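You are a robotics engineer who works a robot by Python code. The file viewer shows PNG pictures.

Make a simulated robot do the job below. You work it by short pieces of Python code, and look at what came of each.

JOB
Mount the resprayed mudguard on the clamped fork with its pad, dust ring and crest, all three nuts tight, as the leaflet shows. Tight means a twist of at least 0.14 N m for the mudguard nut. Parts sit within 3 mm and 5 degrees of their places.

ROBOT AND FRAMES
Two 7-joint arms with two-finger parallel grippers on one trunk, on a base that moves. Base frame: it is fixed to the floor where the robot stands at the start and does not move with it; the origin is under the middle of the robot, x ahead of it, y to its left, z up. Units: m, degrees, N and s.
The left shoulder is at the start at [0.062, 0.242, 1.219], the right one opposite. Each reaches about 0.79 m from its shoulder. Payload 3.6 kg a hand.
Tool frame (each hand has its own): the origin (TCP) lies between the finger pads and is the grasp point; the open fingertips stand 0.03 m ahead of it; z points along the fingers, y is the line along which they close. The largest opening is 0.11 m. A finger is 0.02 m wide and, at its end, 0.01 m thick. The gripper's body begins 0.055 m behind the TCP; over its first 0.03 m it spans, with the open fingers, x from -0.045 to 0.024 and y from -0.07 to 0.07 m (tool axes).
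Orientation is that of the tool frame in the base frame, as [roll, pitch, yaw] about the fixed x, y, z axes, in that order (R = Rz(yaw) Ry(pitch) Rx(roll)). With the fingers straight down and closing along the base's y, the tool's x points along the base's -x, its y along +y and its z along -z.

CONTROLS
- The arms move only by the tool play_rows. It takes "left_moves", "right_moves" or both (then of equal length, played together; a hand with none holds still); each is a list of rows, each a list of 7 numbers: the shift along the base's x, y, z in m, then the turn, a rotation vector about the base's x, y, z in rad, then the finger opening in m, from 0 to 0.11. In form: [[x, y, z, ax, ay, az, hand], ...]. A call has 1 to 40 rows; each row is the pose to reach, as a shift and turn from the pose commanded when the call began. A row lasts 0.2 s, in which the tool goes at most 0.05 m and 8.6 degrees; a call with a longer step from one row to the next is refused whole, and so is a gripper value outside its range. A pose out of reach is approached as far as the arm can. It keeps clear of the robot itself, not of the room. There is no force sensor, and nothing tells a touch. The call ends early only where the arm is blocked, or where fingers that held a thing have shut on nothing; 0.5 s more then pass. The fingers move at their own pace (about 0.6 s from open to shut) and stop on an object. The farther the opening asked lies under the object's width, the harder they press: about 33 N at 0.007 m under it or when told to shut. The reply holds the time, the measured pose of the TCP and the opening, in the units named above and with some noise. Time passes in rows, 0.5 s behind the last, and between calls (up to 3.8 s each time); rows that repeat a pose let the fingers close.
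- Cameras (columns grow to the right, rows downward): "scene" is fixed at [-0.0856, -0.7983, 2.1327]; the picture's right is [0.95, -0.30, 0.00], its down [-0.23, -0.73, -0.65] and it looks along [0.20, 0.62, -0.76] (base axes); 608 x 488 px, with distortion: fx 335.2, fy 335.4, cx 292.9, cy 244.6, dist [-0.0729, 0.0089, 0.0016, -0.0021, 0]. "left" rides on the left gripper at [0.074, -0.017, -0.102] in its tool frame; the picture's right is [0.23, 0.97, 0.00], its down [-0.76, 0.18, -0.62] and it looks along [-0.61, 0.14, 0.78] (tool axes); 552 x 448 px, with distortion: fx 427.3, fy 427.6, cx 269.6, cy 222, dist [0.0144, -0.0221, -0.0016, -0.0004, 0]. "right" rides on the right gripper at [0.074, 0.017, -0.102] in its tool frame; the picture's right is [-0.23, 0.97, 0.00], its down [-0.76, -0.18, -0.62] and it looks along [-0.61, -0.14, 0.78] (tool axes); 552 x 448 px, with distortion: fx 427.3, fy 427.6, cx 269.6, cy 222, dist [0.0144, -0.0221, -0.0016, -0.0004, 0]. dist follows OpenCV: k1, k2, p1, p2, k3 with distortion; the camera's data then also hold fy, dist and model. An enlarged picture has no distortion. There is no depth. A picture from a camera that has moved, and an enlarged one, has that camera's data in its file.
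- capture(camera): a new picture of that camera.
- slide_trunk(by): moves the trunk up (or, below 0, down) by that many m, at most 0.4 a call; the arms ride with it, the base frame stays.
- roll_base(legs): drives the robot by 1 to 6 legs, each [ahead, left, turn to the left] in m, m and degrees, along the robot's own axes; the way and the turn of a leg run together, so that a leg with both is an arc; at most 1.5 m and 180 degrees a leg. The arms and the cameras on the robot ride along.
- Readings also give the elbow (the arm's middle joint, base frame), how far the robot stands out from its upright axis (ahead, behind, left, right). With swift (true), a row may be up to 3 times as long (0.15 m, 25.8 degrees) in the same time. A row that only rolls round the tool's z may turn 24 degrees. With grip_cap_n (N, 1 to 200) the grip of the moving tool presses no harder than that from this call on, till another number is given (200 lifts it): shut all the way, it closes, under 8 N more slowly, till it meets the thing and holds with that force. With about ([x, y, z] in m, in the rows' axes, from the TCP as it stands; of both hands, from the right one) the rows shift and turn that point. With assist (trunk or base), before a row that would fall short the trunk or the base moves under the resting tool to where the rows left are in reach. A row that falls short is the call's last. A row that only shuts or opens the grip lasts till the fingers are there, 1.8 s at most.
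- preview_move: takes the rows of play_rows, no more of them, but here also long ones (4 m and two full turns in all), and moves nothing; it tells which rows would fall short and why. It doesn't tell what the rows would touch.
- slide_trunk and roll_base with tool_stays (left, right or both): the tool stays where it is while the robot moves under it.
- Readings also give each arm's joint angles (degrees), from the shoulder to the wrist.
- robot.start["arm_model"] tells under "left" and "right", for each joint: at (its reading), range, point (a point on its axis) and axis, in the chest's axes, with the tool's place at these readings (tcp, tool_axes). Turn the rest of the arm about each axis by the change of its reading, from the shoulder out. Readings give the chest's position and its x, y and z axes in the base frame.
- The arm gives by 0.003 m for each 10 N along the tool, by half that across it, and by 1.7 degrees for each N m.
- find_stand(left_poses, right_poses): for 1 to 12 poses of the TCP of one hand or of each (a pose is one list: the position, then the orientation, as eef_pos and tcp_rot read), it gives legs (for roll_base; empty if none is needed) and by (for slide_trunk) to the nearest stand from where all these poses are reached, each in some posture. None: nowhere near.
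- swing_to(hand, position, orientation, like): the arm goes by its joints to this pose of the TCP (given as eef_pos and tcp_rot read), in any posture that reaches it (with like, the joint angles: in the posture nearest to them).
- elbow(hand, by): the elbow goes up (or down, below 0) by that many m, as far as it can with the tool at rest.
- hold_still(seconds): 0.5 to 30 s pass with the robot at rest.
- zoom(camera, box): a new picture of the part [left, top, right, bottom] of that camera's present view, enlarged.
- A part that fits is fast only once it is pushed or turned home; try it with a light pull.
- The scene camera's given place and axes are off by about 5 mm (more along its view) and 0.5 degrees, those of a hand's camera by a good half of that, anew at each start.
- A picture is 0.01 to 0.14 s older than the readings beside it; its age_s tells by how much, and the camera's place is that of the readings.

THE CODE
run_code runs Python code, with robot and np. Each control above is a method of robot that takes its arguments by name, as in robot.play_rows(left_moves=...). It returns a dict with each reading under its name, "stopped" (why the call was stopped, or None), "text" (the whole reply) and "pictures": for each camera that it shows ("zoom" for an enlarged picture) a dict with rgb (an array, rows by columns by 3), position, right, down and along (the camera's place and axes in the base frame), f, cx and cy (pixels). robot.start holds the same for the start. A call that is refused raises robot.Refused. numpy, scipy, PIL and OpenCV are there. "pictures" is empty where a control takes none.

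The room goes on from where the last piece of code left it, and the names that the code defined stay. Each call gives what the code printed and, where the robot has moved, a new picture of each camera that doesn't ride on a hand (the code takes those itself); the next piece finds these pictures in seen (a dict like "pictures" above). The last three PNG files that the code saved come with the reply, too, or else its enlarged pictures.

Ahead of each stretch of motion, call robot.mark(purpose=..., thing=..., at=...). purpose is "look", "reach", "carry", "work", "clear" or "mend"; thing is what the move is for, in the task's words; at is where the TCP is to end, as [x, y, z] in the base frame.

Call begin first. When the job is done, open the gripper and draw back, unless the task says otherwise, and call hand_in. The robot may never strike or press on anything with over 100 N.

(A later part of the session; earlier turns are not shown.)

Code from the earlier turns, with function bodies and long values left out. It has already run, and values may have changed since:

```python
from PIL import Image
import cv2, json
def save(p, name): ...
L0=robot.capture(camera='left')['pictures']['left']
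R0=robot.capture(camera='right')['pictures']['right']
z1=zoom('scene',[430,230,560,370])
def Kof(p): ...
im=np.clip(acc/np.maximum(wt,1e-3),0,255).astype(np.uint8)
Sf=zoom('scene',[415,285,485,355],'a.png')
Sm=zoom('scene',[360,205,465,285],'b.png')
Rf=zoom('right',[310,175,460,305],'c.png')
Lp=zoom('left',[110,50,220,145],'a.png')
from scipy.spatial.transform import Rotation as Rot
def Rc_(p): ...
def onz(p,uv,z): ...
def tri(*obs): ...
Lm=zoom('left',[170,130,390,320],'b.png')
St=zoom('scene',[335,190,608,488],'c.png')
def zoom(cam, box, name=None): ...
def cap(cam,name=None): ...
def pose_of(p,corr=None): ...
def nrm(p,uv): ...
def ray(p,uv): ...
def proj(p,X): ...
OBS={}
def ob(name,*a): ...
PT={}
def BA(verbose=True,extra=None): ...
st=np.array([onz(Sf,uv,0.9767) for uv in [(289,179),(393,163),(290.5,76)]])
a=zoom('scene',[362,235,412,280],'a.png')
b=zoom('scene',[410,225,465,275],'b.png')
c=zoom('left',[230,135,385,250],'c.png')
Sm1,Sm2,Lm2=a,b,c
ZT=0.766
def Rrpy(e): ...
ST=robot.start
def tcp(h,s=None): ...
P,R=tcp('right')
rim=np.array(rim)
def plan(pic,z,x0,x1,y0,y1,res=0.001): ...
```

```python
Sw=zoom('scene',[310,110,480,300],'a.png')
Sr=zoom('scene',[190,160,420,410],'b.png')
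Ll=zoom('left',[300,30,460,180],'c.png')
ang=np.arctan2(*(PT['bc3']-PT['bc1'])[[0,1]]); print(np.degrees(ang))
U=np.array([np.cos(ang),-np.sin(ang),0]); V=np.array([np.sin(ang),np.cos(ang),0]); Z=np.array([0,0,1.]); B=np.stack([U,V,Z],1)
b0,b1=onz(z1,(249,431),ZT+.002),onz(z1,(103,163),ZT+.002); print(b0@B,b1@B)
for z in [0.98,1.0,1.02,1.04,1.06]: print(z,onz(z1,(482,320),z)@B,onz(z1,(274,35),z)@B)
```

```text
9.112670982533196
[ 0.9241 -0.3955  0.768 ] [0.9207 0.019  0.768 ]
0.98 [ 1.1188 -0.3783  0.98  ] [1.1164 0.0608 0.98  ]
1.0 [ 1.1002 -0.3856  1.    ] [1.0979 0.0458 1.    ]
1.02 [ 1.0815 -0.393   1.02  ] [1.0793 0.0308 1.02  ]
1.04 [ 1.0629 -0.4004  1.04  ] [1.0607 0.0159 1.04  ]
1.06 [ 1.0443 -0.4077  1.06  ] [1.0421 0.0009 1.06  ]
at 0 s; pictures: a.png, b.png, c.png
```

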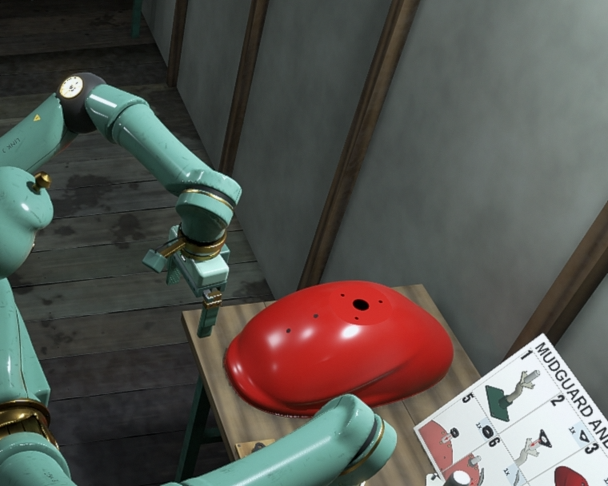

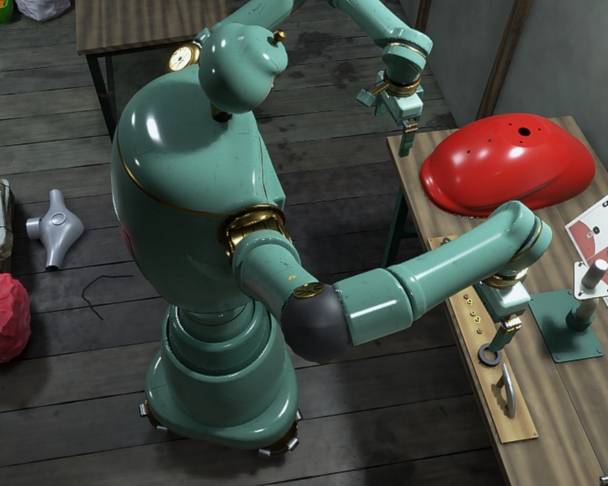

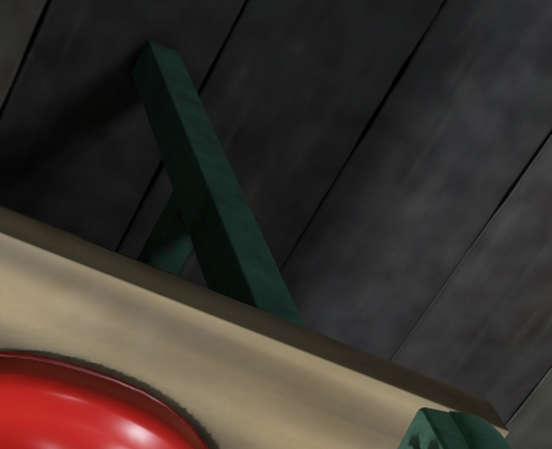

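```python
for uv in [(145,17),(180,95),(215,170),(245,238),(272,296),(172,87)]: print('wall',onz(Sw,uv,0)@B)
print('leg',onz(Ll,(150,42),0)@B,onz(Ll,(176,52),0)@B,onz(Ll,(133,70),0)@B)
print('bench corners',onz(Sw,(183,311),ZT)@B,onz(Sw,(422,284),ZT)@B,onz(Ll,(509,431),ZT)@B)
S0=robot.start['pictures']['scene']; S0['cam']='scene'
for uv in [(188,188),(186,114),(250,109),(264,165)]: print('table2',onz(S0,uv,0.75)@B)
print('wheel',onz(Sr,(285,447),0.05),onz(Sr,(148,418),0.05))
print('rim',rim@B)
print('holes',np.array([onz(Sm,uv,0.94) for uv in [(303.5,126.5),(335,179),(389,141.5),(344,148.5)]])@B, PT['mh1']@B)
print('fork',st@B)
for k in ['ph1','ph2','ph3','n1','n2','n3','ring','dh','ds']: print(k,PT[k]@B)
```

```text
wall [1.1698 3.1045 0.    ]
wall [1.1659 2.3899 0.    ]
wall [1.1684 1.8339 0.    ]
wall [1.1637 1.4142 0.    ]
wall [1.1652 1.1043 0.    ]
wall [1.1461 2.459  0.    ]
leg [0.6117 0.349  0.    ] [0.6104 0.3769 0.    ] [0.6416 0.346  0.    ]
bench corners [0.5491 0.4046 0.766 ] [1.12   0.4053 0.766 ] [0.5473 0.4049 0.766 ]
table2 [-0.3701  0.932   0.75  ]
table2 [-0.4449  1.9098  0.75  ]
table2 [0.089  1.9041 0.75  ]
table2 [0.1332 1.0984 0.75  ]
wheel [ 0.123  -0.2215  0.05  ] [-0.2682 -0.0038  0.05  ]
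rim [[0.6076 0.2686 0.768 ]
 [0.5963 0.2411 0.768 ]
 [0.5914 0.2133 0.768 ]
 [0.5949 0.1755 0.768 ]
 [0.6066 0.1418 0.768 ]
 [0.6279 0.1167 0.768 ]
 [0.656  0.0985 0.768 ]
 [0.6904 0.0857 0.768 ]
 [0.7291 0.0782 0.768 ]
 [0.864  0.0844 0.768 ]
 [0.9301 0.0945 0.768 ]
 [0.9872 0.1076 0.768 ]
 [1.0316 0.1285 0.768 ]
 [1.0583 0.1498 0.768 ]
 [0.9416 0.0976 0.768 ]
 [0.8309 0.081  0.768 ]
 [0.7337 0.0773 0.768 ]
 [0.6744 0.0915 0.768 ]
 [0.6272 0.1197 0.768 ]
 [0.5993 0.1597 0.768 ]
 [0.5935 0.2095 0.768 ]
 [0.6016 0.2548 0.768 ]
 [0.6293 0.2917 0.768 ]]
holes [[0.8124 0.2456 0.94  ]
 [0.8152 0.1816 0.94  ]
 [0.8798 0.217  0.94  ]
 [0.8373 0.2148 0.94  ]] [0.6931 0.2028 0.9004]
fork [[ 0.7507 -0.2606  0.9767]
 [ 0.8158 -0.2598  0.9767]
 [ 0.7832 -0.1951  0.9767]]
ph1 [ 0.5633 -0.0525  0.7897]
ph2 [ 0.627  -0.0524  0.7898]
ph3 [0.5955 0.0136 0.7898]
n1 [ 0.6    -0.2     0.7844]
n2 [ 0.5969 -0.1545  0.7844]
n3 [ 0.5977 -0.0994  0.7844]
ring [ 0.5946 -0.2878  0.7909]
dh [ 0.9405 -0.5566  0.7958]
ds [ 0.7246 -0.5644  0.7722]
at 0 s; pictures: none, as the robot has not moved
```

```python
AM=robot.start['arm_model']
def fk(h,q,full=False):
    m=AM[h]; T=np.eye(4); pts=[];axs=[]
    for i in range(7):
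        a=np.array(m['axis'][i]);a/=np.linalg.norm(a);p=np.array(m['point'][i])
        pts.append(T[:3,:3]@p+T[:3,3]);axs.append(T[:3,:3]@a)
        R=cv2.Rodrigues(a*np.radians(q[i]-m['at'][i]))[0];A=np.eye(4);A[:3,:3]=R;A[:3,3]=p-R@p;T=T@A
    P=T[:3,:3]@np.array(m['tcp'])+T[:3,3];R=T[:3,:3]@np.array(m['tool_axes']).T
    return (P,R,np.array(pts),np.array(axs)) if full else (P,R)
def ik(h,P,R,q0,it=60,ns=0.02):
    q=np.array(q0,float);rg=np.array(AM[h]['range']);mid=rg.mean(1);hw=(rg[:,1]-rg[:,0])/2
    for k in range(it):
        p,r,pts,axs=fk(h,q,True);e=np.r_[P-p,0.3*Rot.from_matrix(R@r.T).as_rotvec()]
        J=np.r_[np.cross(axs,p-pts).T,0.3*axs.T];Jp=J.T@np.linalg.inv(J@J.T+1e-4*np.eye(6))
        dq=Jp@e+(np.eye(7)-Jp@J)@(-ns*((q-mid)/hw)**7*5)*(k<it-5)
        dq*=min(1,0.2/max(abs(dq).max(),1e-9));q=np.clip(q+np.degrees(dq),rg[:,0],rg[:,1])
    return q,np.linalg.norm(e)
def chest(s=None):
    s=s or ST; return np.array(s['chest position']),np.array(s['chest axes']).T
for h in ['left','right']:
    c,Rch=chest(); p,r,pts,axs=fk(h,ST[h+'_joint angles'],True); print(c+Rch@p); print(c+pts@Rch.T); print(np.degrees(np.arccos([axs[i]@axs[i+1] for i in range(6)])))
def W(u,v,z): return u*U+v*V+z*Z
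def Rz(a): return Rot.from_euler('z',a,degrees=True).as_matrix()
HB=-np.degrees(ang)
def Rdown(yaw=0,tilt=0,lean=0):
    # yaw 0: camera on the robot's side, fingers closing along the bench; tilt>0: the wrist leans to the camera's side
    return Rz(HB+yaw)@np.diag([-1.,1,-1])@Rot.from_euler('y',-tilt,degrees=True).as_matrix()@Rot.from_euler('x',lean,degrees=True).as_matrix()
def pose6(P,R): return [float(x) for x in np.r_[P,Rot.from_matrix(R).as_euler('xyz',degrees=True)]]
r=robot.find_stand(left_poses=[pose6(W(.83,.365,.83),Rdown(90,-15)),pose6(W(.83,.365,1.12),Rdown(90,-15))],right_poses=[pose6(W(.595,-.02,.815),Rdown()),pose6(W(.783,-.228,1.1),Rdown()),pose6(W(.783,-.228,1.0),Rdown()),pose6(W(.84,.065,.83),Rdown(-90,-12)),pose6(W(.84,.065,1.12),Rdown(-90,-12))])
print(r['text'])
```

```text
[ 0.4108 -0.0127  1.196 ]
[[ 0.0618  0.1734  1.2174]
 [ 0.0618  0.2414  1.2174]
 [ 0.1387  0.2567  1.2684]
 [ 0.3249  0.264   1.3859]
 [ 0.3686  0.1785  1.3968]
 [ 0.4103 -0.0126  1.386 ]
 [ 0.4105 -0.0126  1.331 ]]
[90.0027 90.0039 89.9986 90.0004 59.991  59.9881]
[ 0.3555 -0.4446  1.2352]
[[ 0.0617 -0.1739  1.2174]
 [ 0.0617 -0.242   1.2174]
 [ 0.055  -0.3136  1.2773]
 [ 0.0683 -0.4805  1.4205]
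 [ 0.1638 -0.4838  1.4348]
 [ 0.3555 -0.4449  1.4251]
 [ 0.3555 -0.4448  1.3701]]
[90.0026 90.0041 89.997  90.0028 59.9863 59.994 ]
legs: [[0.375, 0.0, 0.0]]
by: 0.0
at 0 s; pictures: scene
```

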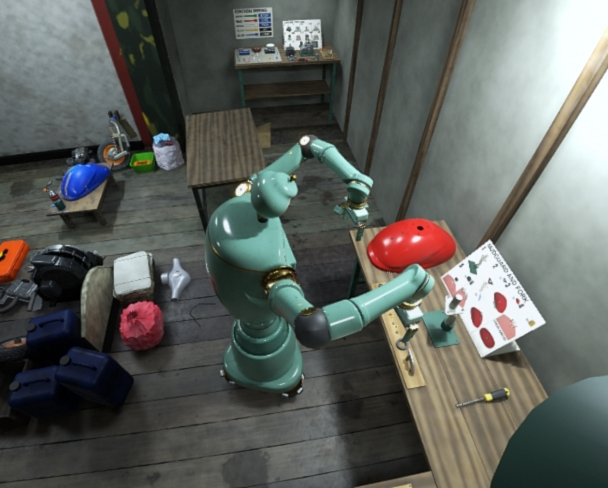

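```python
from scipy.spatial.transform import Slerp
c0,Rch0=chest(robot.start)
def chest_at(u,v,hd,dz=0): 
    R=Rz(HB+hd); return W(u,v,dz)+R@c0, R@Rch0
def simpath(h,q,wps,n=12,show=True):
    # wps: (P,R,chest)
    p0,r0=fk(h,q)
    for P,R,ch in wps:
        p1=ch[1].T@(P-ch[0]); r1=ch[1].T@R; sl=Slerp([0,1],Rot.from_matrix([r0,r1])); em=0
        for t in np.linspace(0,1,n)[1:]:
            q,e=ik(h,p0+(p1-p0)*t,sl(t).as_matrix(),q,it=15); em=max(em,e)
        pts=fk(h,q,True)[2]
        if show: print(h,(P@B).round(3),q.round(0),'err',round(em,4),'elbow',((ch[0]+ch[1]@pts[3])@B).round(2))
        p0,r0=p1,r1
    return q
chA=chest_at(.31,.13,0,-0.0)
chM=chest_at(.31,-.15,20); chB=chest_at(.33,-.38,45)
def mg(c,yaw,z,side,tilt=-12):
    # mudguard centre c, yaw of its rear from U
    return W(c[0],c[1],z)+Rz(yaw)@V*side*0.15, Rdown(yaw+90*side,tilt*-1*-1)
print(Rdown(90,-15).T@B)
for h,side in [('right',-1),('left',1)]:
    w=[]
    if h=='right': w=[(W(.595,-.02,.95),Rdown(),chA),(W(.595,-.02,.815),Rdown(),chA),(W(.65,-.08,1.1),Rdown(),chA),(W(.783,-.228,1.1),Rdown(),chA),(W(.783,-.228,1.0),Rdown(),chA),(W(.783,-.228,1.1),Rdown(),chA)]
    w+=[(*mg((.838,.215),3,1.0,side),chA),(*mg((.838,.215),3,.835,side),chA),(*mg((.838,.215),3,1.125,side),chA),(*mg((.78,-.03),45,1.125,side),chM),(*mg((.783,-.238),90,1.125,side),chB),(*mg((.783,-.238),90,.86,side),chB)]
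    simpath(h,ST[h+'_joint angles'],w)
```

```text
[[ 0.     -0.9659  0.2588]
 [-1.     -0.      0.    ]
 [-0.     -0.2588 -0.9659]]
right [ 0.595 -0.02   0.95 ] [-63. 147.  49. 142.  96. -69. 125.] err 0.0042 elbow [ 0.63 -0.26  1.3 ]
right [ 0.595 -0.02   0.815] [-66. 147.  35. 130.  67. -56. 135.] err 0.1434 elbow [ 0.64 -0.27  1.27]
right [ 0.65 -0.08  1.1 ] [-33. 132.  50. 134. 138. -83.  94.] err 0.1035 elbow [ 0.53 -0.33  1.38]
right [ 0.783 -0.228  1.1  ] [-39. 125.  43.  99. 140. -94.  60.] err 0.0 elbow [ 0.53 -0.36  1.34]
right [ 0.783 -0.228  1.   ] [-48. 128.  35. 101. 128. -73.  54.] err 0.0 elbow [ 0.55 -0.35  1.32]
right [ 0.783 -0.228  1.1  ] [-38. 126.  41.  99. 141. -92.  59.] err 0.0 elbow [ 0.53 -0.35  1.34]
right [0.846 0.065 1.   ] [-66. 147.  64.  84. 133. -71. 161.] err 0.1268 elbow [ 0.64 -0.26  1.29]
right [0.846 0.065 0.835] [-66. 147.  47.  82. 125. -43. 151.] err 0.2458 elbow [ 0.64 -0.26  1.28]
right [0.846 0.065 1.125] [-62. 147.  74.  81. 145. -91. 168.] err 0.2217 elbow [ 0.63 -0.26  1.31]
right [ 0.886 -0.136  1.125] [ -60.  147.   69.   76.  154. -101.  135.] err 0.0976 elbow [ 0.74 -0.41  1.31]
right [ 0.933 -0.238  1.125] [ -55.  135.   60.   74.  159. -111.  104.] err 0.0 elbow [ 0.84 -0.5   1.32]
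right [ 0.933 -0.238  0.86 ] [-66. 147.  30.  69. 157. -61.  69.] err 0.0881 elbow [ 0.84 -0.43  1.27]
left [0.83  0.365 1.   ] [  99.   48.  -99.   92. -106.   88.  -70.] err 0.0 elbow [0.6  0.58 1.22]
left [0.83  0.365 0.835] [  78.   42.  -97.   80. -111.   71.  -70.] err 0.0 elbow [0.61 0.56 1.13]
left [0.83  0.365 1.125] [ 112.   47.  -95.   90. -105.  106.  -77.] err 0.0 elbow [0.6  0.58 1.28]
left [0.674 0.076 1.125] [ 113.   36.  -90.  115. -107.   97.  -15.] err 0.0 elbow [0.47 0.34 1.29]
left [ 0.633 -0.238  1.125] [ 119.   -3.  -90.  106. -107.   93.   37.] err 0.0 elbow [0.44 0.   1.34]
left [ 0.633 -0.238  0.86 ] [  90.  -10. -117.   99. -134.   72.   54.] err 0.0 elbow [ 0.47 -0.01  1.17]
at 0 s; pictures: none, as the robot has not moved
```

```python
rng=np.random.default_rng(0)
def sols(h,P,R,ch,n=40):
    rg=np.array(AM[h]['range']);out=[]
    for k in range(n):
        q,e=ik(h,ch[1].T@(P-ch[0]),ch[1].T@R,rng.uniform(rg[:,0],rg[:,1]),it=120)
        if e<1e-3 and not any(abs(q-o).max()<25 for o in out): out.append(q)
    return out
for q in sols('right',W(.595,-.02,1.0),Rdown(),chA): print(q.round(0),((chA[0]+chA[1]@fk('right',q,True)[2][3])@B).round(2))
```

```text
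[ 101.   43. -101.  144. -125.   99. -110.] [ 0.62 -0.31  1.23]
[-54. 145.  53. 144. 109. -71. 121.] [ 0.62 -0.27  1.33]
[  99.   44.  -99.  144.  116. -102.  132.] [ 0.62 -0.31  1.22]
at 0 s; pictures: none, as the robot has not moved
```

```python
chP=chest_at(.25,-.02,0); chA=chest_at(.31,.2,0,-0.0)
chM=chest_at(.31,-.12,22); chB=chest_at(.34,-.38,45)
for q0 in ([80,45,-100,120,-120,90,-130],[80,45,-100,120,116,-90,110]):
    P,R=W(.595,-.02,1.0),Rdown()
    q,e=ik('right',chP[1].T@(P-chP[0]),chP[1].T@R,q0);print(q,e)
    side=-1
    w=[(W(.595,-.02,.95),Rdown(),chP),(W(.595,-.02,.815),Rdown(),chP),(W(.65,-.08,1.1),Rdown(),chP),(W(.783,-.228,1.1),Rdown(),chP),(W(.783,-.228,1.0),Rdown(),chP),(W(.783,-.228,1.1),Rdown(),chP)]
    w+=[(*mg((.838,.215),3,1.0,side),chA),(*mg((.838,.215),3,.835,side),chA),(*mg((.838,.215),3,1.125,side),chA),(*mg((.78,-.03),45,1.125,side),chM),(*mg((.783,-.238),90,1.125,side),chB),(*mg((.783,-.238),90,.86,side),chB)]
    simpath('right',q,w)
```

```text
[ 103.2787   12.717  -101.2735  114.6259 -116.4079   93.8048 -107.0207] 1.6178723901161376e-15
right [ 0.595 -0.02   0.95 ] [ 102.   11. -109.  113. -117.   84. -102.] err 0.0 elbow [ 0.62 -0.29  1.23]
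right [ 0.595 -0.02   0.815] [  85.    7. -118.  100. -130.   75. -100.] err 0.0 elbow [ 0.62 -0.27  1.14]
right [ 0.65 -0.08  1.1 ] [ 119.   24. -101.  110. -101.   97. -126.] err 0.0 elbow [ 0.59 -0.36  1.32]
right [ 0.783 -0.228  1.1  ] [ 120.   35. -112.   86. -102.  101. -164.] err 0.0 elbow [ 0.57 -0.42  1.31]
right [ 0.783 -0.228  1.   ] [ 108.   35. -112.   88. -106.   89. -157.] err 0.0 elbow [ 0.58 -0.42  1.26]
right [ 0.783 -0.228  1.1  ] [ 120.   35. -112.   86. -102.  100. -164.] err 0.0 elbow [ 0.57 -0.42  1.31]
right [0.846 0.065 1.   ] [  97.   32.  -97.   85. -107.   89.  -68.] err 0.0 elbow [ 0.65 -0.18  1.22]
right [0.846 0.065 0.835] [  79.   27.  -99.   72. -111.   72.  -68.] err 0.0 elbow [ 0.65 -0.16  1.13]
right [0.846 0.065 1.125] [ 112.   31.  -96.   82. -102.  102.  -74.] err 0.0 elbow [ 0.64 -0.18  1.29]
right [ 0.886 -0.136  1.125] [ 114.   42. -101.   82. -101.  109. -108.] err 0.0 elbow [ 0.75 -0.4   1.29]
right [ 0.933 -0.238  1.125] [ 119.   48. -108.   77. -103.  117. -146.] err 0.0 elbow [ 0.86 -0.5   1.3 ]
right [ 0.933 -0.238  0.86 ] [  84.   44. -102.   70. -104.   85. -137.] err 0.0 elbow [ 0.86 -0.48  1.16]
[ 103.0449   12.7519 -101.051   114.6217  119.8334  -94.1402  129.3911] 1.1593790678846662e-15
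right [ 0.595 -0.02   0.95 ] [  97.   12. -105.  113.  111.  -91.  129.] err 0.0 elbow [ 0.62 -0.3   1.21]
right [ 0.595 -0.02   0.815] [  70.   12. -102.  100.   89.  -95.  122.] err 0.0 elbow [ 0.59 -0.3   1.07]
right [ 0.65 -0.08  1.1 ] [ 113.   24.  -95.  110.  138. -105.  118.] err 0.0 elbow [ 0.6  -0.36  1.3 ]
right [ 0.783 -0.228  1.1  ] [ 108.   37.  -94.   86.  137. -115.   87.] err 0.0 elbow [ 0.57 -0.43  1.27]
right [ 0.783 -0.228  1.   ] [  93.   38.  -90.   88.  121. -106.   84.] err 0.0 elbow [ 0.58 -0.43  1.2 ]
right [ 0.783 -0.228  1.1  ] [ 107.   37.  -92.   86.  136. -116.   88.] err 0.0 elbow [ 0.57 -0.43  1.26]
right [0.846 0.065 1.   ] [ 104.   31. -106.   85.  129.  -82.  160.] err 0.0 elbow [ 0.65 -0.18  1.24]
right [0.846 0.065 0.835] [  84.   26. -107.   72.  113.  -67.  150.] err 0.0 elbow [ 0.66 -0.15  1.14]
right [0.846 0.065 1.125] [ 121.   29. -111.   82.  148.  -91.  161.] err 0.0 elbow [ 0.64 -0.17  1.33]
right [ 0.886 -0.136  1.125] [ 114.   42. -101.   82.  149. -109.  142.] err 0.0 elbow [ 0.75 -0.4   1.29]
right [ 0.933 -0.238  1.125] [ 112.   49.  -97.   77.  154. -124.  118.] err 0.0 elbow [ 0.86 -0.5   1.27]
right [ 0.933 -0.238  0.86 ] [ 73.  45. -83.  70. 118. -95.  97.] err 0.0 elbow [ 0.85 -0.49  1.12]
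at 0 s; pictures: none, as the robot has not moved
```

```python
LOG=[]
def upd(r,show=True):
    global ST
    if 'right_eef_pos' in r or 'left_eef_pos' in r:
        ST={**ST,**r}; LOG.append({k:v for k,v in ST.items() if k!='pictures'})
    if show:
        if r.get('stopped'): print('STOPPED',r['stopped'])
        for h in ['left','right']:
            P,R=tcp(h); print(h,P@B,ST[h+'_tcp_rot'],ST[h+'_width'],ST[h+'_joint angles'])
        x,y,hd=ST['robot x, y, heading']; print('t',ST['time'],'base',(np.array([x,y,0])@B)[:2],round(hd-HB,1))
    return r
def leg(fr,to):
    th=np.radians(to[2]-fr[2]); d=Rz(-(fr[2]+to[2])/2)[:2,:2]@(np.array(to[:2])-fr[:2])
    d=d/np.sinc(th/2/np.pi); return [float(d[0]),float(d[1]),float(np.degrees(th))]
def stand(u,v,hd): return np.r_[W(u,v,0)[:2],HB+hd]
def mark(p,t,at): robot.mark(purpose=p,thing=t,at=[round(float(x),4) for x in at])
mark('reach','pad',W(.595,-.02,.815))
r=upd(robot.roll_base(legs=[leg(np.array(ST['robot x, y, heading']),stand(.25,-.02,0))])); print(r['text'])
L1=cap('left','l.png');R1=cap('right','r.png')
```

```text
left [ 0.6604 -0.0333  1.1962] [-180.0, 0.0, 170.9] 0.1099 [130.2, 9.3, -99.4, 90.8, -90.2, 105.1, -135.4]
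right [ 0.6062 -0.4666  1.237 ] [180.0, 0.0, 170.9] 0.1098 [13.3, 130.1, 0.4, 104.7, 163.9, -105.6, 44.8]
t 3.6 base [ 0.2465 -0.022 ] 0.1
time: 3.6
left_eef_pos: [0.6468, -0.1375, 1.1962]
left_tcp_rot: [-180.0, 0.0, 170.9]
left_width: 0.1099
left_joint angles: [130.2, 9.3, -99.4, 90.8, -90.2, 105.1, -135.4]
left_elbow: [0.6054, 0.1478, 1.392]
right_eef_pos: [0.5247, -0.5567, 1.237]
right_tcp_rot: [180.0, 0.0, 170.9]
right_width: 0.1098
right_joint angles: [13.3, 130.1, 0.4, 104.7, 163.9, -105.6, 44.8]
right_elbow: [0.2329, -0.5454, 1.42]
trunk travel left (down, up): [-0.334, 0.429]
robot x, y, heading: [0.2399, -0.0608, -9.0]
stands out: [0.471, 0.281, 0.323, 0.553]
chest position: [0.284, -0.0677, 1.2212]
chest axes: [[0.9804, -0.1572, -0.1189], [0.1584, 0.9874, 0.0004], [0.1174, -0.0193, 0.9929]]
at 4 s; pictures: scene, l.png, r.png
```

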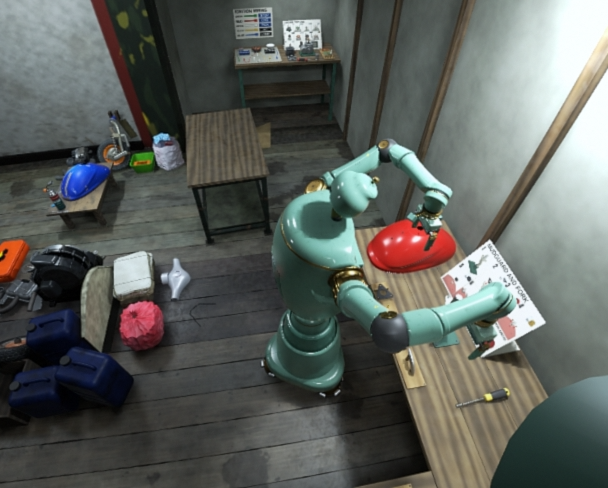

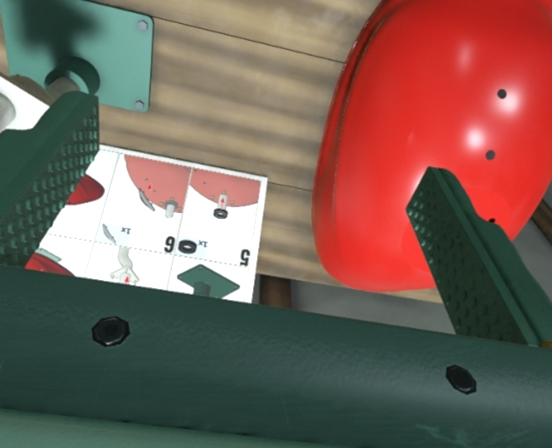

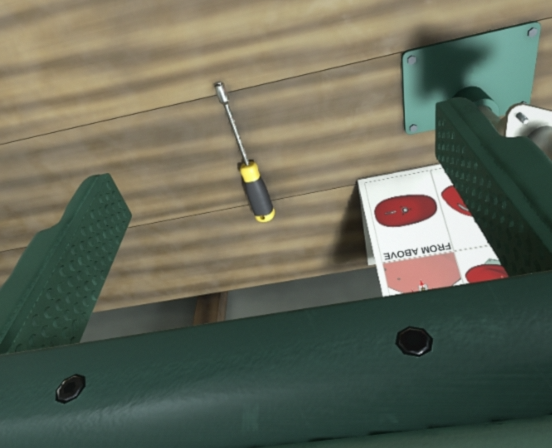

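```python
def sheet(ps,name,cols=2):
    ims=[p['rgb'] if isinstance(p,dict) else p for p in ps]; rows=(len(ims)+cols-1)//cols
    out=np.zeros((rows*500,cols*620,3),np.uint8)
    for i,m in enumerate(ims): out[i//cols*500:i//cols*500+m.shape[0],i%cols*620:i%cols*620+m.shape[1]]=m
    Image.fromarray(out).save(name)
L1a=zoom('left',[40,5,170,125],'a.png')
R1a=zoom('right',[395,15,552,145],'b.png')
L1b=zoom('left',[290,0,552,230],'c.png')
L1c=zoom('left',[290,130,520,310]); R1b=zoom('right',[180,70,320,230]); S1p=zoom('scene',[358,268,412,314]); S1g=zoom('scene',[400,180,465,255]); S1h=zoom('scene',[455,275,530,365])
```

```text
at 4 s; pictures: a.png, b.png, c.png
```

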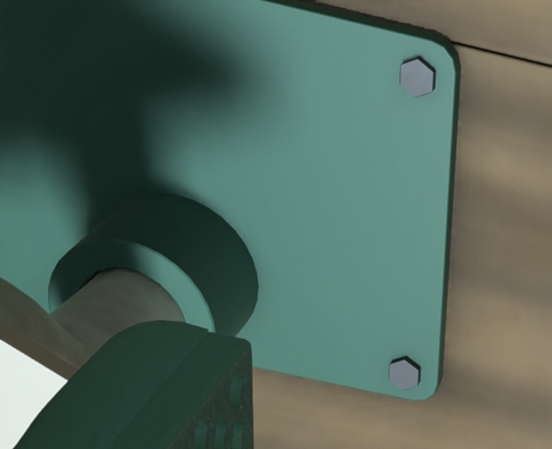

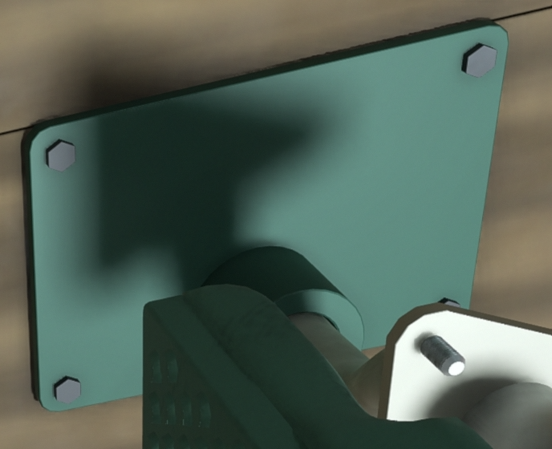

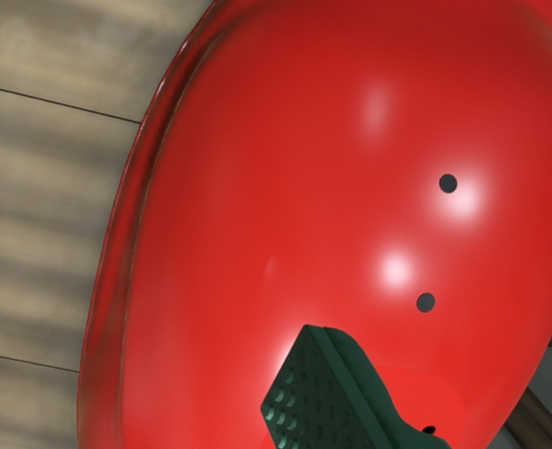

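```python
save(L1c,'a.png');save(R1b,'b.png');save(S1p,'c.png')
```

```text
at 4 s; pictures: a.png, b.png, c.png
```

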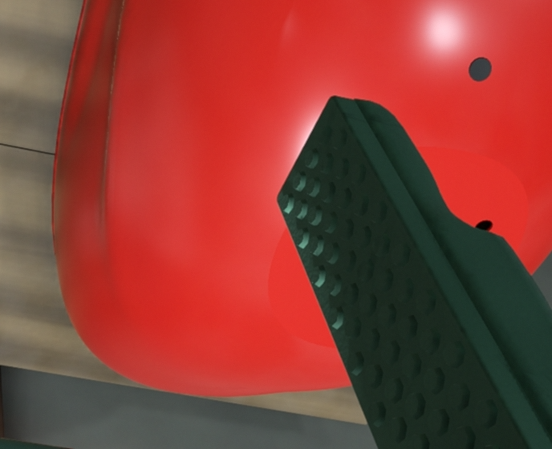

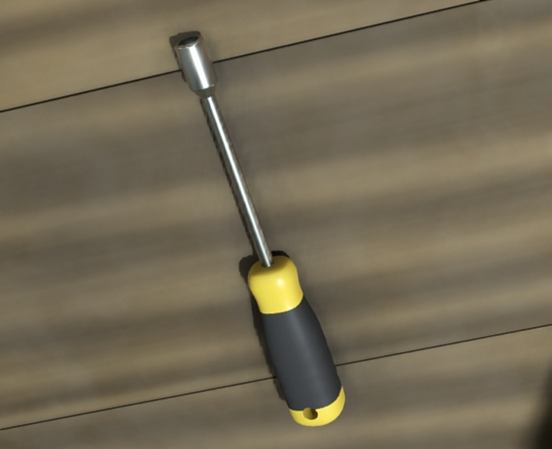

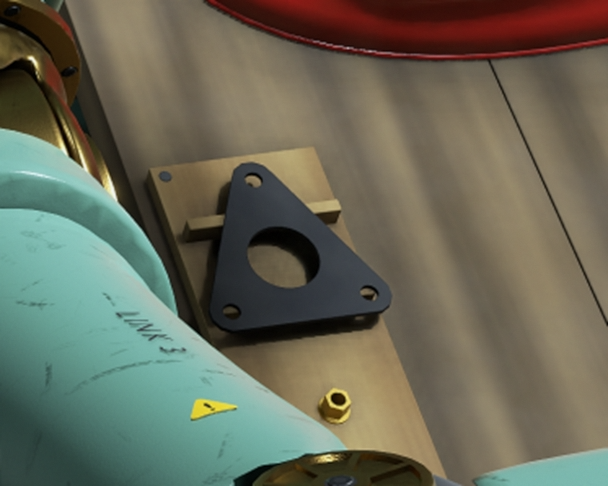

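```python
save(S1g,'a.png');save(S1h,'b.png')
```

```text
at 4 s; pictures: a.png, b.png
```

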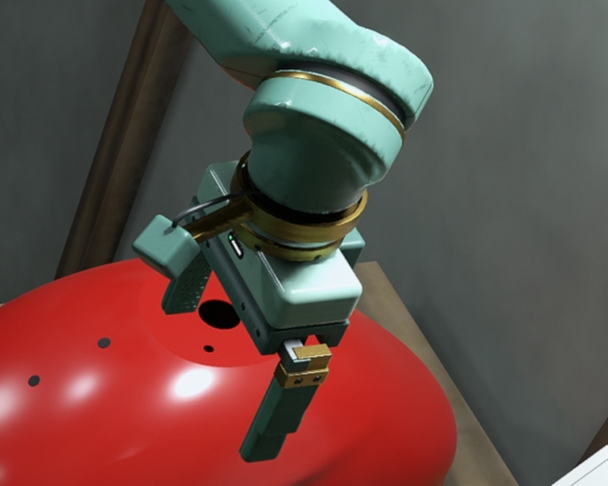

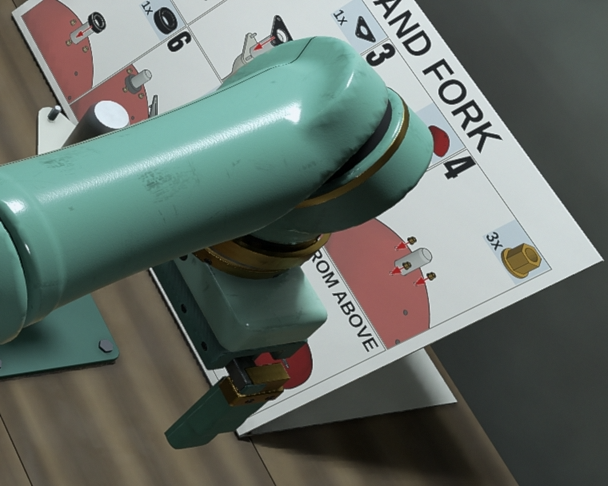

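```python
from scipy import ndimage as ndi
def blob(p,uv,tol=30,rad=40):
    im=cv2.GaussianBlur(p['rgb'].astype(np.float32),(0,0),0.7); x,y=int(round(uv[0])),int(round(uv[1]))
    c=np.median(im[y-1:y+2,x-1:x+2].reshape(-1,3),0); yy,xx=np.mgrid[:im.shape[0],:im.shape[1]]
    m=(np.abs(im-c).max(2)<tol)&(np.hypot(xx-x,yy-y)<rad); lab,n=ndi.label(m); m=ndi.binary_fill_holes(lab==lab[y,x])
    cy,cx=ndi.center_of_mass(m); print('blob',uv,'->',round(cx,1),round(cy,1),'d',round(2*np.sqrt(m.sum()/np.pi),1)); return (p,(cx,cy))
OBS['b1']=[blob(Sf,(208,405),25),blob(Rf,(81,77),25),blob(R1a,(61,156),25)]
OBS['b2']=[blob(Sf,(353,383),25),blob(Rf,(78,236),25),blob(R1a,(68,390),25)]
OBS['b3']=[blob(Sf,(250,180),25),blob(Rf,(374,219),25),blob(L1a,(403,375),25)]
OBS['b4']=[blob(Rf,(403,58),25),blob(R1a,(481,61),25),blob(L1a,(416,77),25)]
OBS['sA']=[blob(Sf,(289,179),60,8),blob(Rf,(283,397),50,10),blob(R1a,(456,368),50,12)]
OBS['mh1']=[blob(Lm,(311,325),70),blob(Sm,(180,207),60),blob(L1b,(448,184),70)]
OBS['mh2']=[blob(Sm,(242,174),60),blob(L1c,(480,69),70)]
ob('ph1',(S1p,(232,311)));ob('ph2',(S1p,(369.5,293.5)));OBS['ph3'][1]=(S1p,(253.5,181));ob('n3',(S1p,(338,399.5)))
ob('dh',(R1b,(310,413.5)))
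BA()
```

```text
blob (208, 405) -> 220.5 409.3 d 37.2
blob (81, 77) -> 75.0 85.6 d 38.8
blob (61, 156) -> 55.1 161.5 d 45.6
blob (353, 383) -> 339.0 378.5 d 55.8
blob (78, 236) -> 84.8 224.9 d 59.8
blob (68, 390) -> 71.5 380.8 d 65.4
blob (250, 180) -> 240.2 194.0 d 54.4
blob (374, 219) -> 366.3 207.1 d 59.7
blob (403, 375) -> 401.7 367.9 d 70.0
blob (403, 58) -> 394.5 64.3 d 63.2
blob (481, 61) -> 475.4 63.1 d 70.5
blob (416, 77) -> 415.3 77.5 d 78.8
blob (289, 179) -> 288.2 176.2 d 8.7
blob (283, 397) -> 282.8 398.9 d 9.1
blob (456, 368) -> 456.3 368.2 d 13.9
blob (311, 325) -> 311.6 324.7 d 16.2
blob (180, 207) -> 180.3 206.9 d 9.2
blob (448, 184) -> 447.7 183.2 d 17.8
blob (242, 174) -> 242.2 173.4 d 9.2
blob (480, 69) -> 479.6 68.9 d 22.7
b1 [ 0.6974 -0.4303  0.7703] sd [2.7 2.1 3.2] res [4.4, 1.1, 7.0]
b2 [ 0.7859 -0.4385  0.7702] sd [2.8 2.2 3.2] res [4.6, 0.7, 4.2]
b3 [ 0.8066 -0.2982  0.7699] sd [3.  2.4 3.2] res [7.7, 1.8, 6.3]
b4 [ 0.7154 -0.2829  0.7704] sd [2.6 2.3 3.2] res [6.3, 2.0, 4.4]
sA [ 0.7013 -0.3769  0.9753] sd [2.5 2.1 3. ] res [2.5, 0.5, 1.3]
ring [ 0.5434 -0.3789  0.7865] sd [2.9 2.1 4.8] res [0.6, 0.4]
n1 [ 0.5613 -0.2933  0.7825] sd [2.5 2.2 3.2] res [1.3, 0.4, 0.3]
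n2 [ 0.5655 -0.2479  0.7825] sd [2.5 2.3 3.2] res [0.5, 0.2]
n3 [ 0.5749 -0.1934  0.7826] sd [2.6 2.4 3.2] res [0.4, 0.3, 0.3]
p1 [ 0.5523 -0.3203  0.7843] sd [2.5 2.2 3.2] res [1.9, 0.8]
p2 [ 0.5593 -0.276   0.7842] sd [2.5 2.2 3.2] res [2.3, 0.6, 0.2]
p3 [ 0.5664 -0.2313  0.7844] sd [2.6 2.3 3.2] res [0.8, 0.4]
sc1 [ 0.5504 -0.5569  0.772 ] sd [2.2 1.9 3.1] res [0.6, 0.4]
sc2 [ 0.5602 -0.059   0.772 ] sd [2.7 2.6 3.1] res [0.5, 0.3]
bc1 [ 0.476  -0.5501  0.772 ] sd [2.1 1.9 3.1] res [0.2, 0.2]
bc2 [ 0.555  -0.5631  0.772 ] sd [2.2 1.9 3.1] res [1.0, 0.6]
bc3 [ 0.5555 -0.0523  0.772 ] sd [2.7 2.6 3.1] res [0.6, 0.4]
bc4 [ 0.6339 -0.065   0.772 ] sd [2.9 2.6 3.1] res [0.2, 0.1]
ph1 [ 0.5485 -0.1415  0.7875] sd [2.6 2.4 3.1] res [0.2, 0.9, 1.1]
ph2 [ 0.6116 -0.1515  0.7875] sd [2.7 2.5 3.1] res [0.4, 0.9, 1.0]
ph3 [ 0.5908 -0.0814  0.7874] sd [2.7 2.5 3.1] res [0.4, 0.6]
mh1 [0.7176 0.0907 0.8985] sd [2.9 2.8 3. ] res [0.1, 0.5, 0.4]
dh [ 0.8444 -0.7006  0.7916] sd [2.9 2.1 3.8] res [0.1, 0.6, 0.8]
ds [ 0.6282 -0.6741  0.7688] sd [2.4 1.9 3.6] res [0.4, 0.5]
mh2 [0.765  0.0832 0.9344] sd [4.8 5.4 7.4] res [0.6, 0.3]
scene [-0.9  0.4 -4.9  2.   4.  -0.1] [3.2 3.5 3.  2.2 2.4 1.8]
left [-0.6  0.9 -0.9  0.6 -0.3  1.4] [2.2 2.1 2.9 2.9 3.3 2. ]
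right [ 0.5 -1.1  1.2 -0.2 -1.1 -3.7] [2.  1.9 2.6 2.3 2.5 2.1]
cost 89.31223775213954 68
at 4 s; pictures: none, as the robot has not moved
```

```python
def bolt(p,uv,rad=32):
    im=cv2.GaussianBlur(p['rgb'].astype(np.float32),(0,0),0.7); x,y=int(round(uv[0])),int(round(uv[1]))
    c=np.median(im[y-2:y+3,x-2:x+3].reshape(-1,3),0); yy,xx=np.mgrid[:im.shape[0],:im.shape[1]]
    m=(im[...,0]/(im[...,1]+1)>0.86*c[0]/c[1])&(im[...,2]>0.65*c[2])&(im[...,2]>im[...,0])&(np.hypot(xx-x,yy-y)<rad); lab,n=ndi.label(m); m=ndi.binary_fill_holes(lab==lab[y,x])
    cy,cx=ndi.center_of_mass(m); print('bolt',np.round(uv),'->',round(cx,1),round(cy,1),'d',round(2*np.sqrt(m.sum()/np.pi),1)); return (p,(cx,cy))
OBS['b1']=[bolt(Sf,(208,405)),bolt(Rf,(81,77)),bolt(R1a,(61,156))]
OBS['b2']=[bolt(Sf,(353,383)),bolt(Rf,(78,236)),bolt(R1a,(68,390))]
OBS['b3']=[bolt(Sf,(250,180)),bolt(Rf,(374,219)),bolt(L1a,(403,375))]
OBS['b4']=[bolt(Rf,(403,58)),bolt(R1a,(481,61)),bolt(L1a,(416,77))]
OBS['sA'][0]=(Sf,(289,178.5))
BA()
```

```text
bolt [208 405] -> 208.9 405.0 d 16.3
bolt [81 77] -> 81.5 77.8 d 20.3
bolt [ 61 156] -> 61.6 156.8 d 28.4
bolt [353 383] -> 353.6 382.9 d 15.7
bolt [ 78 236] -> 78.5 236.6 d 18.4
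bolt [ 68 390] -> 68.2 391.2 d 24.0
bolt [250 180] -> 251.5 179.4 d 14.5
bolt [374 219] -> 374.5 220.5 d 17.8
bolt [403 375] -> 403.1 374.7 d 29.4
bolt [403  58] -> 403.8 59.3 d 20.4
bolt [481  61] -> 481.2 61.3 d 29.8
bolt [416  77] -> 416.1 77.9 d 35.3
b1 [ 0.6911 -0.4265  0.7734] sd [2.3 2.  2.9] res [0.5, 0.9, 0.7]
b2 [ 0.7882 -0.4418  0.7734] sd [2.5 2.1 2.9] res [0.1, 0.5, 0.4]
b3 [ 0.8104 -0.2954  0.7734] sd [2.7 2.4 2.9] res [2.0, 0.6, 1.6]
b4 [ 0.7135 -0.28    0.7734] sd [2.5 2.3 2.9] res [0.5, 1.7, 1.7]
sA [ 0.7002 -0.3769  0.9758] sd [2.4 2.  2.9] res [0.3, 0.3, 0.2]
ring [ 0.5413 -0.3785  0.7884] sd [2.9 2.1 4.7] res [0.8, 0.5]
n1 [ 0.561  -0.292   0.7813] sd [2.4 2.2 3. ] res [1.4, 0.2, 0.5]
n2 [ 0.5653 -0.2464  0.7813] sd [2.4 2.3 3. ] res [0.4, 0.1]
n3 [ 0.5747 -0.1919  0.7814] sd [2.5 2.4 3. ] res [0.4, 0.6, 0.2]
p1 [ 0.5518 -0.3193  0.783 ] sd [2.4 2.1 3. ] res [1.2, 0.6]
p2 [ 0.559  -0.2747  0.7829] sd [2.4 2.2 3. ] res [2.0, 0.1, 0.4]
p3 [ 0.5661 -0.2298  0.7832] sd [2.5 2.3 3. ] res [1.0, 0.6]
sc1 [ 0.5487 -0.5562  0.772 ] sd [2.1 1.9 3. ] res [0.2, 0.1]
sc2 [ 0.5597 -0.0575  0.772 ] sd [2.6 2.6 3. ] res [0.1, 0.1]
bc1 [ 0.4745 -0.5494  0.772 ] sd [2.  1.8 3. ] res [1.0, 0.6]
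bc2 [ 0.5533 -0.5624  0.772 ] sd [2.1 1.9 3. ] res [0.5, 0.3]
bc3 [ 0.5549 -0.0507  0.772 ] sd [2.7 2.6 3. ] res [0.3, 0.2]
bc4 [ 0.6332 -0.0635  0.772 ] sd [2.8 2.6 3. ] res [0.5, 0.3]
ph1 [ 0.5482 -0.1399  0.7867] sd [2.5 2.4 2.9] res [0.4, 1.0, 1.0]
ph2 [ 0.6113 -0.15    0.7868] sd [2.6 2.4 2.9] res [0.3, 0.7, 0.6]
ph3 [ 0.5904 -0.0798  0.7867] sd [2.6 2.5 2.9] res [0.5, 0.8]
mh1 [0.7177 0.0922 0.8978] sd [2.9 2.8 3. ] res [0.0, 0.3, 0.2]
dh [ 0.8421 -0.6998  0.7917] sd [2.7 2.  3.5] res [0.2, 0.8, 1.1]
ds [ 0.626  -0.6732  0.7694] sd [2.3 1.8 3.4] res [0.2, 0.2]
mh2 [0.7657 0.0855 0.9326] sd [4.8 5.4 7.4] res [0.3, 0.1]
scene [ 3.  -0.6 -5.9  2.6  1.2  2.8] [3.2 3.2 2.7 2.1 2.4 1.7]
left [ 0.6  0.1 -0.5 -0.3  0.1  2.4] [2.2 2.1 2.8 2.9 3.3 2. ]
right [-0.6 -1.   0.2  1.9  0.5 -1.6] [1.9 1.9 2.5 2.1 2.3 1.9]
cost 17.39492973786797 68
at 4 s; pictures: none, as the robot has not moved
```

```python
for h,ps in [('left',[(L0,robot.start),(L1,ST)]),('right',[(R0,robot.start),(R1,ST)])]:
    for p,s in ps:
        P,R=tcp(h,s); print(h,p['position'],P,R.T@(p['position']-P),(R.T@Rc_(p)).T.round(4).tolist())
def smooth(n):
    t=np.arange(1,n+1)/n
    if n<=3: return t
    a=min(0.35,2.5/n); vm=1/(1-a)
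    return np.where(t<a,vm*t*t/(2*a),np.where(t>1-a,1-vm*(1-t)**2/(2*a),vm*(t-a/2)))
```

```text
left [ 0.3387 -0.0311  1.2991] [ 0.4114 -0.0127  1.1977] [ 0.0729 -0.0184 -0.1013] [[0.2273, 0.9738, 0.0008], [-0.7599, 0.1778, -0.6252], [-0.609, 0.1415, 0.7805]]
left [ 0.5724 -0.1444  1.2987] [ 0.6468 -0.1375  1.1962] [ 0.0724 -0.0186 -0.1025] [[0.2276, 0.9738, 0.0001], [-0.7618, 0.1781, -0.6228], [-0.6065, 0.1416, 0.7824]]
right [ 0.2824 -0.4282  1.3393] [ 0.3574 -0.4441  1.2365] [ 0.075   0.0158 -0.1028] [[-0.2261, 0.9741, 0.0006], [-0.7622, -0.1765, -0.6228], [-0.6066, -0.1413, 0.7824]]
right [ 0.4553 -0.5279  1.3386] [ 0.5247 -0.5567  1.237 ] [ 0.0731  0.0175 -0.1016] [[-0.2261, 0.9741, 0.0007], [-0.7618, -0.1764, -0.6233], [-0.607, -0.1415, 0.782]]
at 4 s; pictures: none, as the robot has not moved
```

```python
MOUNT={'left':np.array([0.074,-0.0173,-0.102]),'right':np.array([0.074,0.0173,-0.102])}
CMD={}
def sync(h,pic=None):
    P,R=tcp(h)
    if pic is not None: P=(P+pic['position']-R@MOUNT[h])/2
    CMD[h]=(P,R)
sync('left',L1);sync('right',R1)
def path(start,wps,step=0.035,turn=7.0,blend=0.04,n=None,roll=20):
    Ps=[start[0]]+[np.array(w[0],float) for w in wps]; Rs=[start[1]]+[w[1] for w in wps]
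    d=[]
    for i in range(len(wps)):
        rv=Rot.from_matrix(Rs[i+1]@Rs[i].T).as_rotvec(); L=np.linalg.norm(Ps[i+1]-Ps[i])
        d.append(max(L/step,np.degrees(np.linalg.norm(rv))/turn,1e-3))
    s=np.r_[0,np.cumsum(d)]; sl=Slerp(s,Rot.from_matrix(Rs)); Ps=np.array(Ps)
    if n is None: n=int(np.ceil(s[-1])) if s[-1]<=2 else int(np.ceil(max(s[-1]+2.5,0) if s[-1]>4.6 else s[-1]/0.65))
    lin=lambda t: np.array([np.interp(t,s,Ps[:,k]) for k in range(3)])
    out=[]
    for t in smooth(n)*s[-1]:
        t=min(t,s[-1]); P=lin(t)
        for i in range(1,len(s)-1):
            la,lb=np.linalg.norm(Ps[i]-Ps[i-1]),np.linalg.norm(Ps[i+1]-Ps[i])
            if min(la,lb)<1e-6: continue
            w=min(d[i-1]*min(.5,blend/la),d[i]*min(.5,blend/lb))
            if abs(t-s[i])<w:
                k=(t-s[i]+w)/(2*w); P=(1-k)**2*lin(s[i]-w)+2*k*(1-k)*Ps[i]+k*k*lin(s[i]+w)
        out.append((P,sl(t).as_matrix()))
    return out
GRIP={'left':0.11,'right':0.11}
def rows_of(h,poses,g=None):
    P0,R0_=CMD[h]; g=GRIP[h] if g is None else g; g=np.broadcast_to(g,len(poses))
    return [[float(x) for x in np.r_[P-P0,Rot.from_matrix(R@R0_.T).as_rotvec(),g[i]]] for i,(P,R) in enumerate(poses)]
def play(left=None,right=None,gl=None,gr=None,preview=False,show=True,**kw):
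    ps={h:list(p) for h,p in [('left',left),('right',right)] if p is not None}; n=max(len(p) for p in ps.values()); g={'left':gl,'right':gr}
    args={}
    for h in ps:
        ps[h]+= [ps[h][-1]]*(n-len(ps[h])); args[h+'_moves']=rows_of(h,ps[h],g[h])
    if preview:
        r=robot.preview_move(**args); print(n,r['text']); return r
    r=robot.play_rows(**args,**kw); upd(r,False)
    for h in ps:
        CMD[h]=ps[h][-1]; GRIP[h]=args[h+'_moves'][-1][6]
    LOG[-1]['cmd']={h:CMD[h] for h in CMD}
    if r.get('stopped'): print('STOPPED',r['stopped'],r['text'])
    if show:
        for h in ps:
            P,R=tcp(h); print(n,'rows',h,'at',P@B,'off mm',((P-CMD[h][0])@B*1000).round(1),'deg',(np.degrees(Rot.from_matrix(R@CMD[h][1].T).as_rotvec())@B).round(2),'w',ST[h+'_width'],'q',ST[h+'_joint angles'])
    return r
def to(h,*wps,**kw): return path(CMD[h],[(w if isinstance(w,tuple) else (w,CMD[h][1])) for w in wps],**kw)
pr=to('right',(W(.595,-.02,.95),Rdown()),(W(.595,-.02,.815),Rdown()))
play(left=to('left',(W(.66,.2,1.196),Rdown())),right=pr,preview=True)
```

```text
22 right hand would fall short: row 13, 14, 15, 16, 17, 18, 19, 20, 21, 22 (row 13: joint 1, 2 at its end (1 is at the shoulder); short by 0.005 m and 0.0 degrees; another posture of the arm reaches the last pose; with assist the robot looks for a place from which the rows are in reach)
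at 4 s; pictures: scene
```

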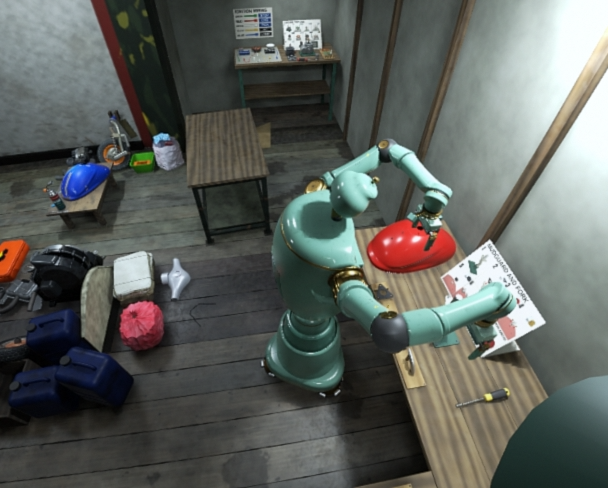

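```python
def swingpath(h,P,R,like):
    ch=chest(); q1,e=ik(h,ch[1].T@(P-ch[0]),ch[1].T@R,like); q0=np.array(ST[h+'_joint angles']); print(q1.round(0),e)
    for t in np.linspace(0,1,11):
        p,r,pts,_=fk(h,q0+(q1-q0)*t,True); print(((ch[0]+ch[1]@p)@B).round(3),((ch[1]@r[:,2])@B).round(2),'wrist',((ch[0]+ch[1]@pts[5])@B).round(2),'elbow',((ch[0]+ch[1]@pts[3])@B).round(2))
    return q1
qs=swingpath('right',W(.63,-.25,1.10),Rdown(),[100,50,-90,115,135,-110,90])
```

```text
[ 117.   56.  -99.  125.  139. -110.  104.] 9.18824421975036e-15
[ 0.604 -0.466  1.237] [ 0.  0. -1.] wrist [ 0.6  -0.47  1.43] elbow [ 0.32 -0.5   1.42]
[ 0.583 -0.489  1.211] [ 0.03  0.1  -1.  ] wrist [ 0.58 -0.51  1.4 ] elbow [ 0.29 -0.53  1.38]
[ 0.573 -0.493  1.178] [ 0.04  0.19 -0.98] wrist [ 0.57 -0.53  1.36] elbow [ 0.28 -0.55  1.34]
[ 0.574 -0.481  1.145] [ 0.04  0.28 -0.96] wrist [ 0.57 -0.53  1.33] elbow [ 0.28 -0.56  1.3 ]
[ 0.583 -0.454  1.118] [ 0.02  0.36 -0.93] wrist [ 0.58 -0.52  1.3 ] elbow [ 0.3  -0.57  1.26]
[ 0.596 -0.417  1.099] [-0.01  0.4  -0.92] wrist [ 0.6  -0.49  1.27] elbow [ 0.32 -0.58  1.23]
[ 0.61  -0.375  1.089] [-0.05  0.4  -0.92] wrist [ 0.62 -0.45  1.26] elbow [ 0.36 -0.57  1.22]
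[ 0.62  -0.334  1.087] [-0.07  0.36 -0.93] wrist [ 0.63 -0.4   1.26] elbow [ 0.4  -0.56  1.21]
[ 0.626 -0.296  1.089] [-0.08  0.27 -0.96] wrist [ 0.64 -0.35  1.27] elbow [ 0.44 -0.55  1.22]
[ 0.629 -0.268  1.094] [-0.06  0.15 -0.99] wrist [ 0.64 -0.3   1.28] elbow [ 0.47 -0.53  1.25]
[ 0.63 -0.25  1.1 ] [-0.  0. -1.] wrist [ 0.63 -0.25  1.29] elbow [ 0.5  -0.51  1.28]
at 4 s; pictures: none, as the robot has not moved
```

```python
mark('reach','mudguard',W(.66,.18,1.196))
play(left=to('left',(W(.66,.18,1.196),Rdown()),step=.04))
mark('reach','pad',W(.595,-.02,.812))
p6=pose6(W(.63,-.25,1.10),Rdown())
r=upd(robot.swing_to(hand='right',position=p6[:3],orientation=p6[3:],like=[float(x) for x in qs]))
CMD['right']=(W(.63,-.25,1.10),Rdown())
L2=cap('left','l.png');R2=cap('right','r.png')
```

```text
8 rows left at [0.6588 0.1798 1.1957] off mm [-1.2 -0.2 -0.3] deg [-0.2   0.1   0.01] w 0.1099 q [137.2, 45.1, -108.5, 111.3, -95.9, 110.4, -154.0]
left [0.6591 0.1795 1.1958] [179.9, 0.0, 170.8] 0.1099 [137.1, 44.9, -108.6, 111.2, -96.0, 110.4, -153.9]
right [ 0.6301 -0.2501  1.0997] [179.9, -0.1, 171.0] 0.1098 [115.9, 56.7, -97.9, 125.7, 138.8, -110.2, 103.7]
t 8.9 base [ 0.2464 -0.0221] 0.1
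at 9 s; pictures: scene, l.png, r.png
```

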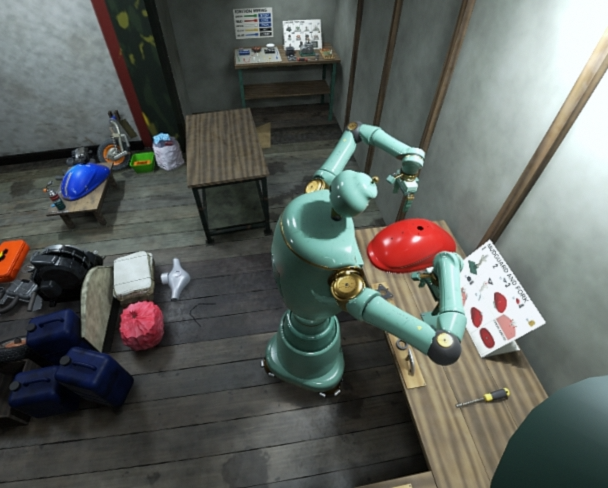

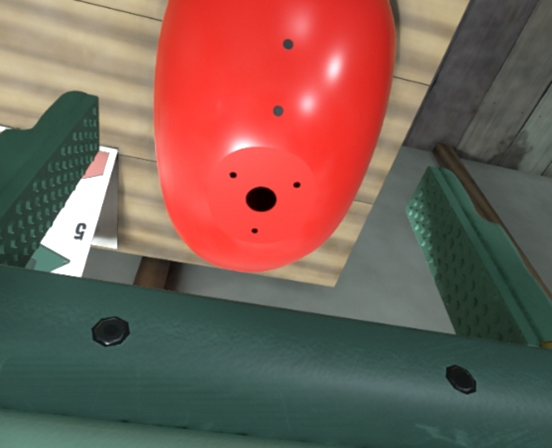

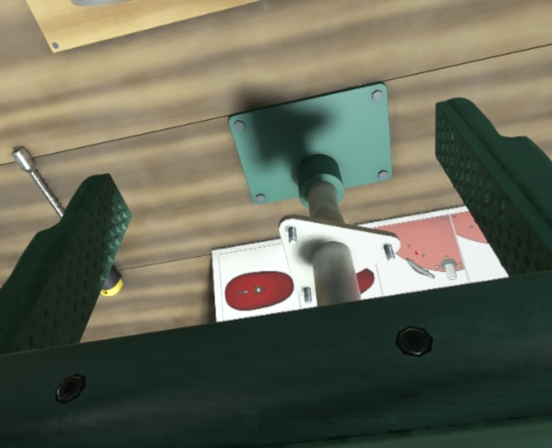

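```python
R2a=zoom('right',[268,200,408,314],'a.png')
R2b=zoom('right',[225,75,400,215],'b.png')
L2a=zoom('left',[195,140,330,250],'c.png')
L2b=zoom('left',[220,25,350,130]); L2c=zoom('left',[110,0,450,280]); R2c=zoom('right',[10,0,120,90])
```

```text
at 9 s; pictures: a.png, b.png, c.png
```

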